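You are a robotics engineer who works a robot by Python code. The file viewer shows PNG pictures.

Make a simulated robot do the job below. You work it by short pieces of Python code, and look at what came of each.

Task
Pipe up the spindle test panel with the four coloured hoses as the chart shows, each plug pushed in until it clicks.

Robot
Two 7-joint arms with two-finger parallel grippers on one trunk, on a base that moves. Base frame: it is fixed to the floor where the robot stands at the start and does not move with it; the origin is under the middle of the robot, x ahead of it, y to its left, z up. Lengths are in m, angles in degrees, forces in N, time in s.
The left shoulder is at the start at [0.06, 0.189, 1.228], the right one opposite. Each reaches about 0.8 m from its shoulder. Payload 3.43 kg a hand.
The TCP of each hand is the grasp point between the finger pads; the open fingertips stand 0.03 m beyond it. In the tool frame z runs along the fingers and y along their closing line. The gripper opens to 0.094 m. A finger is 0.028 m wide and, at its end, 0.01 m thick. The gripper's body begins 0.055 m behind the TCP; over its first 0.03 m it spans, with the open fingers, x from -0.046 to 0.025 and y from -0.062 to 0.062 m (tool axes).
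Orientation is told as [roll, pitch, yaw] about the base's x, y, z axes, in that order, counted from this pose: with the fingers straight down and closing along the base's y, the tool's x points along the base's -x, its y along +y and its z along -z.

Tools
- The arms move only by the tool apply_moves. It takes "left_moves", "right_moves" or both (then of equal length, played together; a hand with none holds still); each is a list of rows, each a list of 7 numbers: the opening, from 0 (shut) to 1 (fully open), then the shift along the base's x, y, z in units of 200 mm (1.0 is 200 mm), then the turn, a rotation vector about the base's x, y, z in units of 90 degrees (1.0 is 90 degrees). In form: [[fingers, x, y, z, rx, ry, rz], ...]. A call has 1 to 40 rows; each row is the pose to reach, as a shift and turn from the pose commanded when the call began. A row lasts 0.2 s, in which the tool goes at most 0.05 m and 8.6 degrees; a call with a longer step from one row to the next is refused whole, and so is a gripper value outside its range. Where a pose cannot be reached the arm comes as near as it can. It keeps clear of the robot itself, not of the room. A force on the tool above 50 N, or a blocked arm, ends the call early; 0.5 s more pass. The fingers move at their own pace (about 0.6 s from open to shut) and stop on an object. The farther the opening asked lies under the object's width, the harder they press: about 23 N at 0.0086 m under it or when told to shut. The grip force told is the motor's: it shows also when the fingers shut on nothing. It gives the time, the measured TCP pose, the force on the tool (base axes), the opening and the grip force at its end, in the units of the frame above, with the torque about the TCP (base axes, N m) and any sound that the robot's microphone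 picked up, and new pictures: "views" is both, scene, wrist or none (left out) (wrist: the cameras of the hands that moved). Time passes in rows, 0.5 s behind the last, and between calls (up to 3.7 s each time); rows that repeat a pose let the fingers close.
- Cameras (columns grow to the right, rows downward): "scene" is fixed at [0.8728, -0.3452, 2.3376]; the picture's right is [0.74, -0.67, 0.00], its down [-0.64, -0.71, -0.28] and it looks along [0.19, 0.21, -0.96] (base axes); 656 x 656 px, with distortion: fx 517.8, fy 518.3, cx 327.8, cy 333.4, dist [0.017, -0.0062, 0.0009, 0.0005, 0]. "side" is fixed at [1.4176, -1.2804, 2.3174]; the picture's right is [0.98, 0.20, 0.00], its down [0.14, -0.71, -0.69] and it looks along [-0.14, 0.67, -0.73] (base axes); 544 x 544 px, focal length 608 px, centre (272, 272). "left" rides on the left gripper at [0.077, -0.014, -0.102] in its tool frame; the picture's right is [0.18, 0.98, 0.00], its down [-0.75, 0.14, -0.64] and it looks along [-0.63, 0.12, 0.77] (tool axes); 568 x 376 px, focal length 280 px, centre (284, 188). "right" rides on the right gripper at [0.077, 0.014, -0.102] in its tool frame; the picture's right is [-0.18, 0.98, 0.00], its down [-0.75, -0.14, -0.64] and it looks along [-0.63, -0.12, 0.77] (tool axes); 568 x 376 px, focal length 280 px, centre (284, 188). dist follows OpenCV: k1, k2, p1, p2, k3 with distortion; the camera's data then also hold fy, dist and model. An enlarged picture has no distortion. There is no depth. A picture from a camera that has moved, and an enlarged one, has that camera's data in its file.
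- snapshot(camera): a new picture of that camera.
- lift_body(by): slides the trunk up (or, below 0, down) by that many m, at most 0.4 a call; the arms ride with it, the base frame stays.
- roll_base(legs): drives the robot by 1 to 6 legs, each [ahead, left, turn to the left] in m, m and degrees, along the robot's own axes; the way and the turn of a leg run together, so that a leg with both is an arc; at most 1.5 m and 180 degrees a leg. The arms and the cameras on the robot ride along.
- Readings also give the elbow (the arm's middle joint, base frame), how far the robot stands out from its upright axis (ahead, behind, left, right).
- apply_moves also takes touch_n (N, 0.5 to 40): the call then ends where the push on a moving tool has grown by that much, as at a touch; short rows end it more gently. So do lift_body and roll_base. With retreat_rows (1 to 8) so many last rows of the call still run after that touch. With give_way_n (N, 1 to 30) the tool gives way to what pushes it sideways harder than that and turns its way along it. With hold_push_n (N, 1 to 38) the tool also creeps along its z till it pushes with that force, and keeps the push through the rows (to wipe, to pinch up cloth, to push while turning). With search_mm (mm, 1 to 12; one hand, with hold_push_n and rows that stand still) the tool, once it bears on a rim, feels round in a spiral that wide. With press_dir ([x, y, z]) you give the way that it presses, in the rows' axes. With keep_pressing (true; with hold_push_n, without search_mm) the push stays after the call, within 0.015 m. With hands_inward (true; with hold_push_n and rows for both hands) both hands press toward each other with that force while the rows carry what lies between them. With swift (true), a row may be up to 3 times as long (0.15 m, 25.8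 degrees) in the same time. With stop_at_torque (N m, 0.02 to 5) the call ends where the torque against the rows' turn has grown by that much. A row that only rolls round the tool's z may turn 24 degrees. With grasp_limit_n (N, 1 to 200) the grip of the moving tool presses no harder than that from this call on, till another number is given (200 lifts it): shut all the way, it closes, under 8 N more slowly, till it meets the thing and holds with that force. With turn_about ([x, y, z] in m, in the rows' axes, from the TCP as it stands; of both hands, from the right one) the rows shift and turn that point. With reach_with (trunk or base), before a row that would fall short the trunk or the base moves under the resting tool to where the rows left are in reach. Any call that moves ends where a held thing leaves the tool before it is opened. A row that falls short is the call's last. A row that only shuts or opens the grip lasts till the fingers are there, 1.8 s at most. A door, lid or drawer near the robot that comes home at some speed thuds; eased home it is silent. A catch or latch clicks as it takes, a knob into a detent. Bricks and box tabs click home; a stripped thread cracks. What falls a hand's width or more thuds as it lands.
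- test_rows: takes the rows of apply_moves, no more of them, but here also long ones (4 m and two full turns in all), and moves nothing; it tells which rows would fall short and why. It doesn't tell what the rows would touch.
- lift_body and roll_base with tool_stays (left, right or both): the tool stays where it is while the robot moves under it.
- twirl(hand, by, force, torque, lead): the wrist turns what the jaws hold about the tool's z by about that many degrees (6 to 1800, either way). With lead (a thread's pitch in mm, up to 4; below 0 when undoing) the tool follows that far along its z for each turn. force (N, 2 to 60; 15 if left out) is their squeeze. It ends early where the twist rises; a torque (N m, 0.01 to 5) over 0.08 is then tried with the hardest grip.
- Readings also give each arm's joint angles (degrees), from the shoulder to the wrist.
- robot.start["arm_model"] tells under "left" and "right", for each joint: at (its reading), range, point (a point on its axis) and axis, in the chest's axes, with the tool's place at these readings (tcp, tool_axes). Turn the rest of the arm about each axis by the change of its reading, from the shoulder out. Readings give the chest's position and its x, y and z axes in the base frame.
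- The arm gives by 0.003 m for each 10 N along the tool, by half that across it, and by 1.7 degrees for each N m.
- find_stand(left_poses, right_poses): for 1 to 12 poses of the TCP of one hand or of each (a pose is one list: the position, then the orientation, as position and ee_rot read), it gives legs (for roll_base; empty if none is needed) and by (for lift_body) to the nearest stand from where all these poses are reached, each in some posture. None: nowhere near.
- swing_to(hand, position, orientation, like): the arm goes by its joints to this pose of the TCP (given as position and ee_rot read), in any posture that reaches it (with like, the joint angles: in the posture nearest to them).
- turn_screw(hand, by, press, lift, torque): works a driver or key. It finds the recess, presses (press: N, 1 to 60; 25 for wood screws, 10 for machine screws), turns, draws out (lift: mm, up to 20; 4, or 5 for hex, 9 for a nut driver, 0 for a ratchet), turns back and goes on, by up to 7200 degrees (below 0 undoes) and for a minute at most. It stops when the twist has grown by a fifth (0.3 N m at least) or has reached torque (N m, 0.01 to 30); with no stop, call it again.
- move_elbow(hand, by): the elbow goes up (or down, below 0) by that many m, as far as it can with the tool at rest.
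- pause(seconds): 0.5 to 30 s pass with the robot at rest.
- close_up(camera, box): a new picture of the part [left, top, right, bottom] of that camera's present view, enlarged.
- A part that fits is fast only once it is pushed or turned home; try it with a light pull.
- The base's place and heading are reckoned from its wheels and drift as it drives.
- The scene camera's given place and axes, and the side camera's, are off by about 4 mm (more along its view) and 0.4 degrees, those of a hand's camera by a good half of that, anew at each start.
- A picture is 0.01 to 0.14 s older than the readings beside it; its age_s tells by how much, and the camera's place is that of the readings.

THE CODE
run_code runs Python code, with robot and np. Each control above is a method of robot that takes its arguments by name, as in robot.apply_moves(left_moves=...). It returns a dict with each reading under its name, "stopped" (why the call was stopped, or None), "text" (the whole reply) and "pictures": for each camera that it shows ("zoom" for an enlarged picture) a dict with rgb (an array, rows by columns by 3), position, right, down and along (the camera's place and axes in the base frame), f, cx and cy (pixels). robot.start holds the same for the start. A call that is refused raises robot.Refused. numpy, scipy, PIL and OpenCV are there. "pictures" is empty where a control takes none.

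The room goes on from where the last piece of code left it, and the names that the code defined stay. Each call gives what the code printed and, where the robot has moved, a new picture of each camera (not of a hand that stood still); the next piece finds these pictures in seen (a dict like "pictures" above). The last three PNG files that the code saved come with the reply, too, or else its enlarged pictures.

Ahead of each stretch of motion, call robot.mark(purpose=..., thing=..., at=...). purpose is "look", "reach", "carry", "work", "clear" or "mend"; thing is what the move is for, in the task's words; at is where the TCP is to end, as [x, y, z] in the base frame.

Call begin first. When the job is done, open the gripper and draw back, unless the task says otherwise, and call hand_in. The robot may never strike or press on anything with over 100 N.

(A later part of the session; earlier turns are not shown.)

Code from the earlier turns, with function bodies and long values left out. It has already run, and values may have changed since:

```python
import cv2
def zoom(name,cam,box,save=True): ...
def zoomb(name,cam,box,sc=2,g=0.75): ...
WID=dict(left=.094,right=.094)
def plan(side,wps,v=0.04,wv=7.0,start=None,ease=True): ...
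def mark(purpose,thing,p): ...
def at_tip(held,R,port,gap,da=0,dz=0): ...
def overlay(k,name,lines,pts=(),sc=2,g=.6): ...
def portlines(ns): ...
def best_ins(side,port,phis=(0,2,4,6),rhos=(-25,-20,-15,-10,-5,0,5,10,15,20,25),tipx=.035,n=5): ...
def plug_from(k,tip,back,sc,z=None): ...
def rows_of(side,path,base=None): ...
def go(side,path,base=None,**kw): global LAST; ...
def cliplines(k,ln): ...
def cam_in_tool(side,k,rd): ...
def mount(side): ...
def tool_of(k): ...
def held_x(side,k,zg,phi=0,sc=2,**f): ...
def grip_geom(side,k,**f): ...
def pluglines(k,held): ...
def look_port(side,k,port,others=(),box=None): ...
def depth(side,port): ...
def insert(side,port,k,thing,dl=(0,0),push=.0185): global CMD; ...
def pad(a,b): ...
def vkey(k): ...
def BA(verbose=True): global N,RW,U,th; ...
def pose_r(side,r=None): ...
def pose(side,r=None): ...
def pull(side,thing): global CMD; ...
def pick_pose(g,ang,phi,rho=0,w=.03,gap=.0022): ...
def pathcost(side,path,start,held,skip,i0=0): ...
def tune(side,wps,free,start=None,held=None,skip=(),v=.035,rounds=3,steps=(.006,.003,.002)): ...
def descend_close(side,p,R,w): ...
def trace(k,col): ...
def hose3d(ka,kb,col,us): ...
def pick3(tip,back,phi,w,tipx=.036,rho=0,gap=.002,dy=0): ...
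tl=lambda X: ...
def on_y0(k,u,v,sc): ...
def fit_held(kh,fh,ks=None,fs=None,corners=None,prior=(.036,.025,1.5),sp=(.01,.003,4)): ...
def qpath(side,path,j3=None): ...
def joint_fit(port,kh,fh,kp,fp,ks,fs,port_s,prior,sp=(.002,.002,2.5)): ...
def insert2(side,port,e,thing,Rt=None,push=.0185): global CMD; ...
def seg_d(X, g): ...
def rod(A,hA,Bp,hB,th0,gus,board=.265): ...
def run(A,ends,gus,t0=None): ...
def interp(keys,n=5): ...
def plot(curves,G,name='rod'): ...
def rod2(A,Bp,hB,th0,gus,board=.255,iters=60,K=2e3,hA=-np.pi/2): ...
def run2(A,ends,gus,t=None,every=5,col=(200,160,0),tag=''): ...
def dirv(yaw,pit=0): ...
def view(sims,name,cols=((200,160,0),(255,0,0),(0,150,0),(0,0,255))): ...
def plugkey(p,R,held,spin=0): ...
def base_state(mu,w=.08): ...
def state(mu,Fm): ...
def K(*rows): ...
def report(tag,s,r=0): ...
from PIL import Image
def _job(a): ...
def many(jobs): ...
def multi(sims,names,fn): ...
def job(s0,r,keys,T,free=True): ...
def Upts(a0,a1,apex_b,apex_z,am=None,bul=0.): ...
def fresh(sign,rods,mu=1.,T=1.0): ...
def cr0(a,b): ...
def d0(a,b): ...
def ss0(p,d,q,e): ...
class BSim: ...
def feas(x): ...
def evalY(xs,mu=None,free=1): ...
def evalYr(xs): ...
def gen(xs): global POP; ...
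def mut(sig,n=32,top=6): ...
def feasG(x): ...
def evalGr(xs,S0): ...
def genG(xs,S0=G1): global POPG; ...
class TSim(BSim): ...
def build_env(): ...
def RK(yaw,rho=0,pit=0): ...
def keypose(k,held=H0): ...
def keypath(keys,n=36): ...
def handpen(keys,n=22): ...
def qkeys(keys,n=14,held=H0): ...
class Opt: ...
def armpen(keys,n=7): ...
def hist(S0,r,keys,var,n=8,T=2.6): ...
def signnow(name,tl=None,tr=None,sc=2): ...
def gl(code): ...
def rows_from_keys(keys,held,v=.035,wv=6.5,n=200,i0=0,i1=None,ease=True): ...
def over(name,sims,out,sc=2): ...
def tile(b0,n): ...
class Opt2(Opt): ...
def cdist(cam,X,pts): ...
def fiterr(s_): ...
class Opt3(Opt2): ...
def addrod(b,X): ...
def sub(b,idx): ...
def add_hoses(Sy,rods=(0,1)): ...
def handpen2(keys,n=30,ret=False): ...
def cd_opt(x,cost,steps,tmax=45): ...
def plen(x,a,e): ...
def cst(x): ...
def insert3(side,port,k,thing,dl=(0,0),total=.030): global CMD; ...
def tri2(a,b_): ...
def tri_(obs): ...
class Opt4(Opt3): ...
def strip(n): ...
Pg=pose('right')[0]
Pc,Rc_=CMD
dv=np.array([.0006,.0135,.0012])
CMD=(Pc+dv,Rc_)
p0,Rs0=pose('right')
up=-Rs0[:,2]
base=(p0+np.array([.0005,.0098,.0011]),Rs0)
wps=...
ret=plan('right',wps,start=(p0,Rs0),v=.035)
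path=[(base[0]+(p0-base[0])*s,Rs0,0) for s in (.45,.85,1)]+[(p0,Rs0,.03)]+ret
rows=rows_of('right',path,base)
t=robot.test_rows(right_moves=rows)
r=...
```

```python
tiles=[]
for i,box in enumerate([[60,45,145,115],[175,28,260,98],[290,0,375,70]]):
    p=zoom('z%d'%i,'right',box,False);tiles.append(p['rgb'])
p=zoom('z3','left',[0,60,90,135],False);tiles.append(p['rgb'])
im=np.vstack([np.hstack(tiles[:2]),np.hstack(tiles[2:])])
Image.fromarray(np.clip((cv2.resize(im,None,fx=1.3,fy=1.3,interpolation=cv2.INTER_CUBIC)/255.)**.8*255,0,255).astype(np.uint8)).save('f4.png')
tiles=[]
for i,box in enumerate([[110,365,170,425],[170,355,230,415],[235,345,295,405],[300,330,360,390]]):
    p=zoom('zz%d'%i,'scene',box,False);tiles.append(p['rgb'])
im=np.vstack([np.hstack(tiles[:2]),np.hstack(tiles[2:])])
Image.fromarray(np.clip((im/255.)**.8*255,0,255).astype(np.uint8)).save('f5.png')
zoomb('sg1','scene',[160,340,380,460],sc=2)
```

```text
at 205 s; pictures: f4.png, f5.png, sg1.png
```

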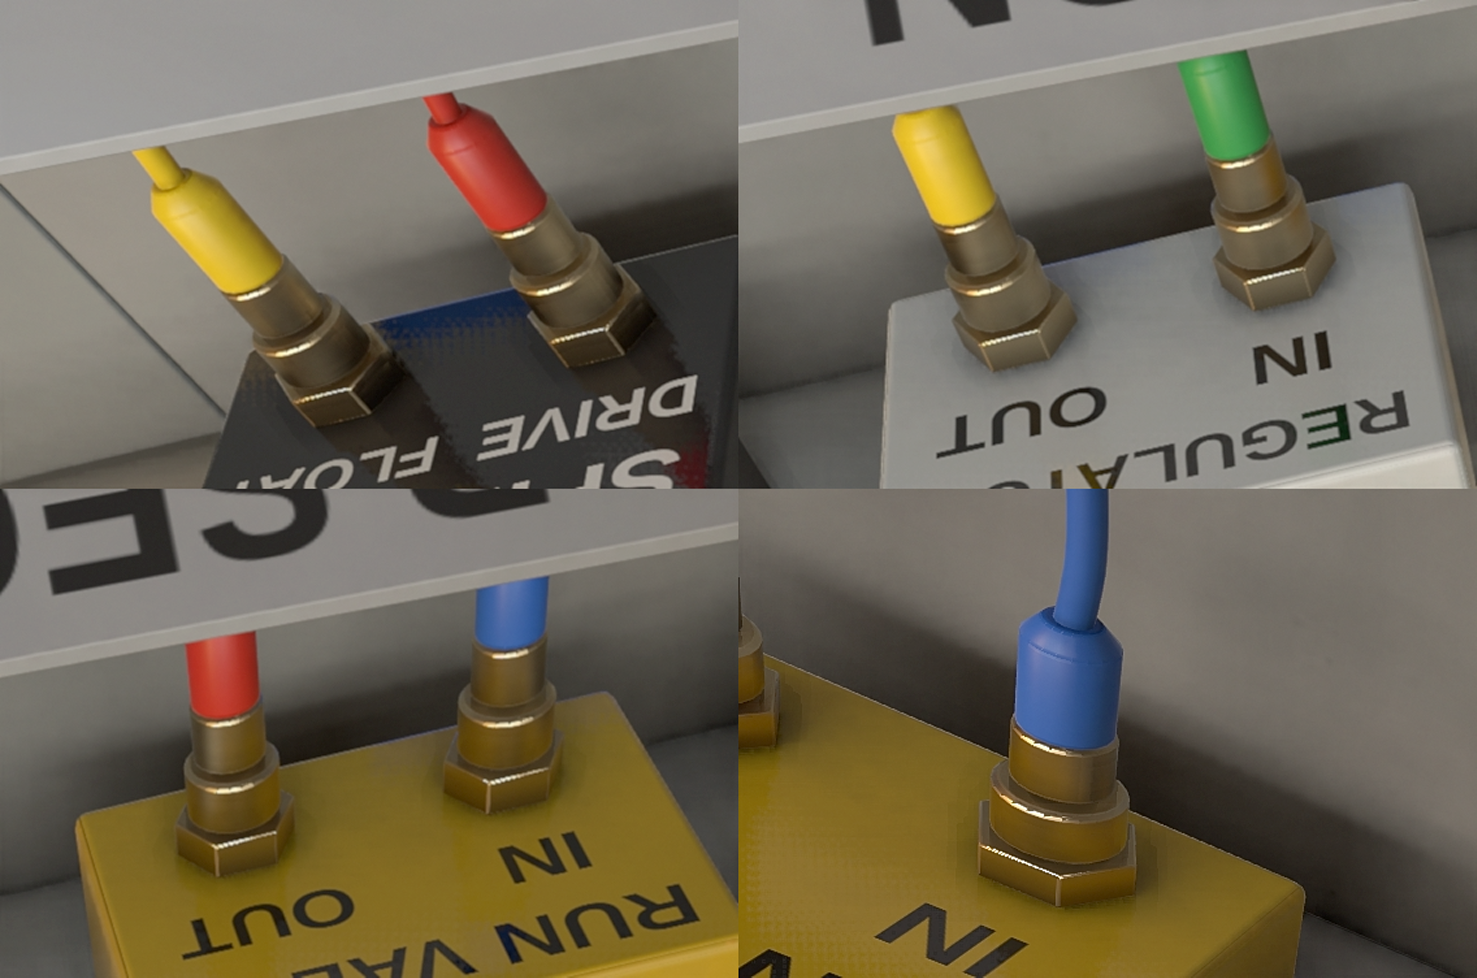

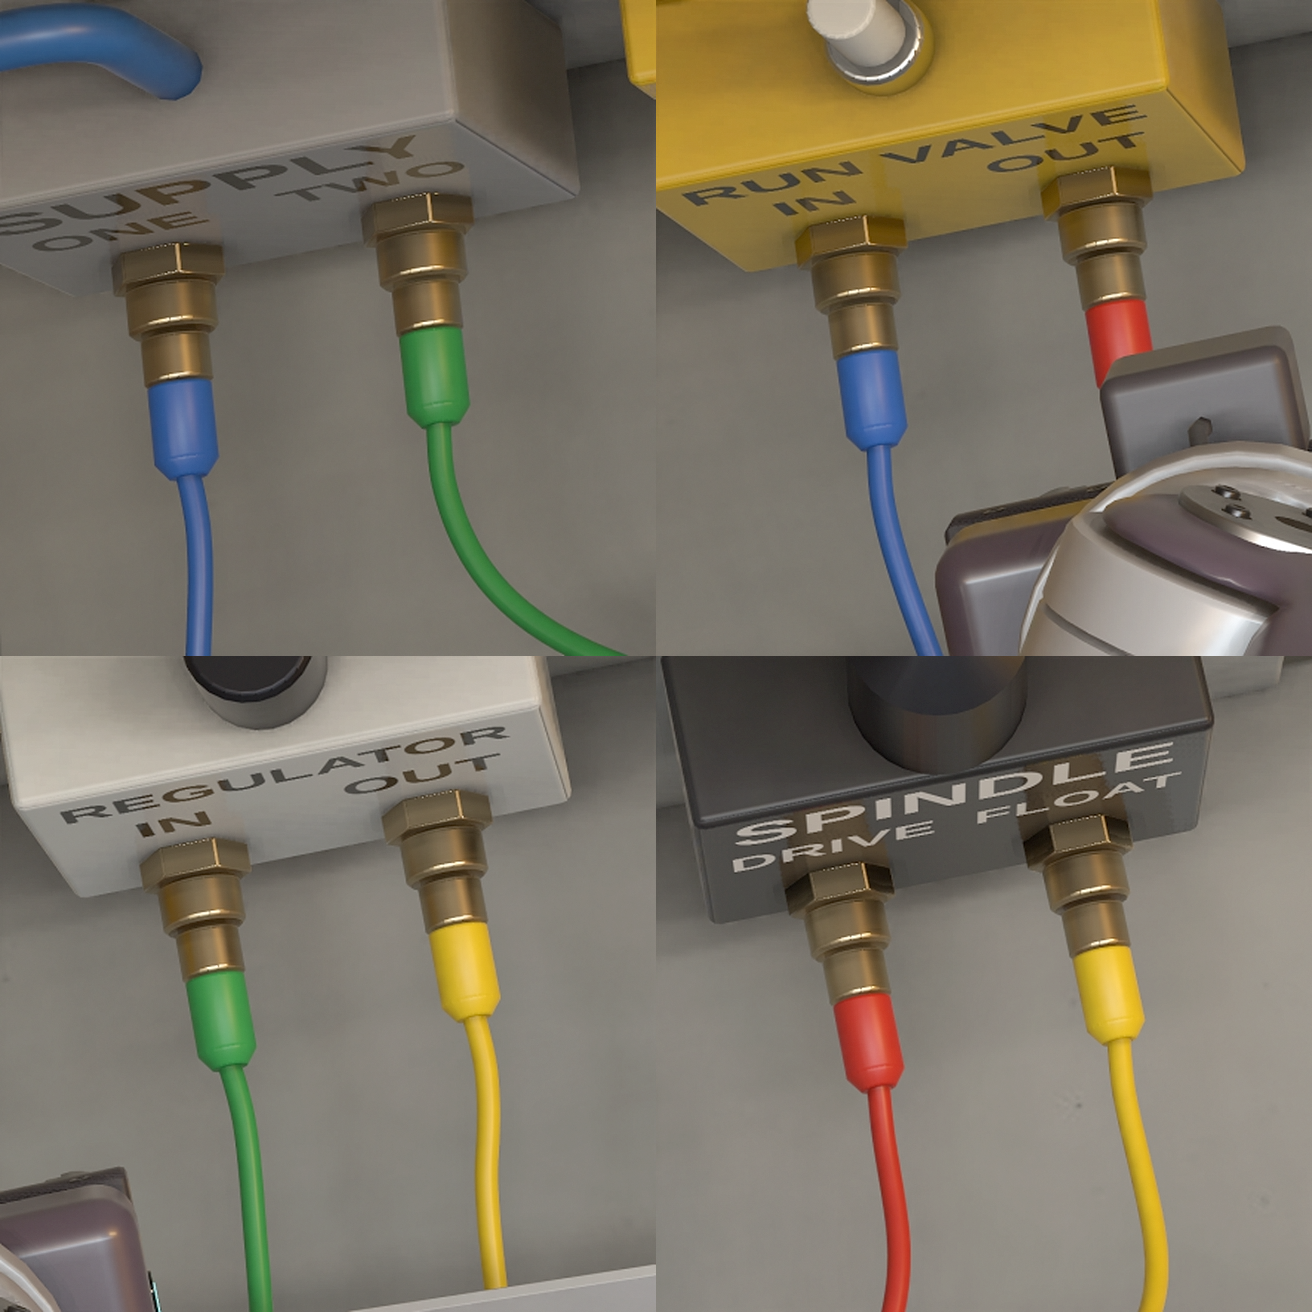

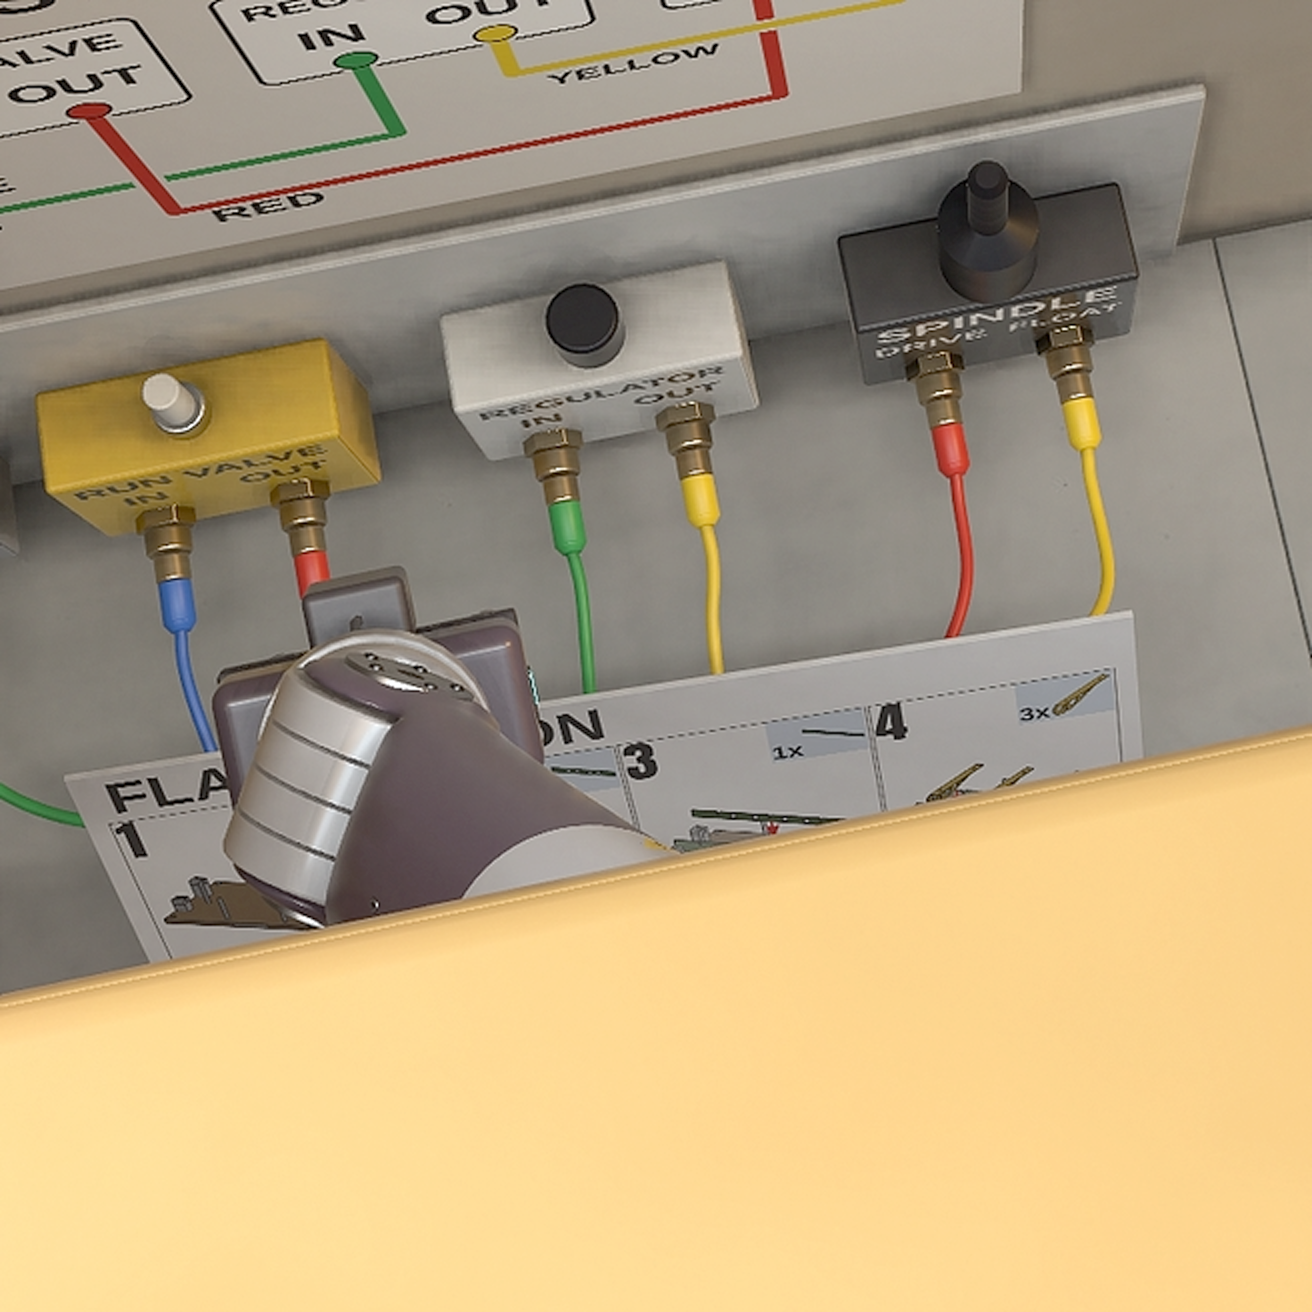

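Request:
hand_in()

```text
Handed in.
```

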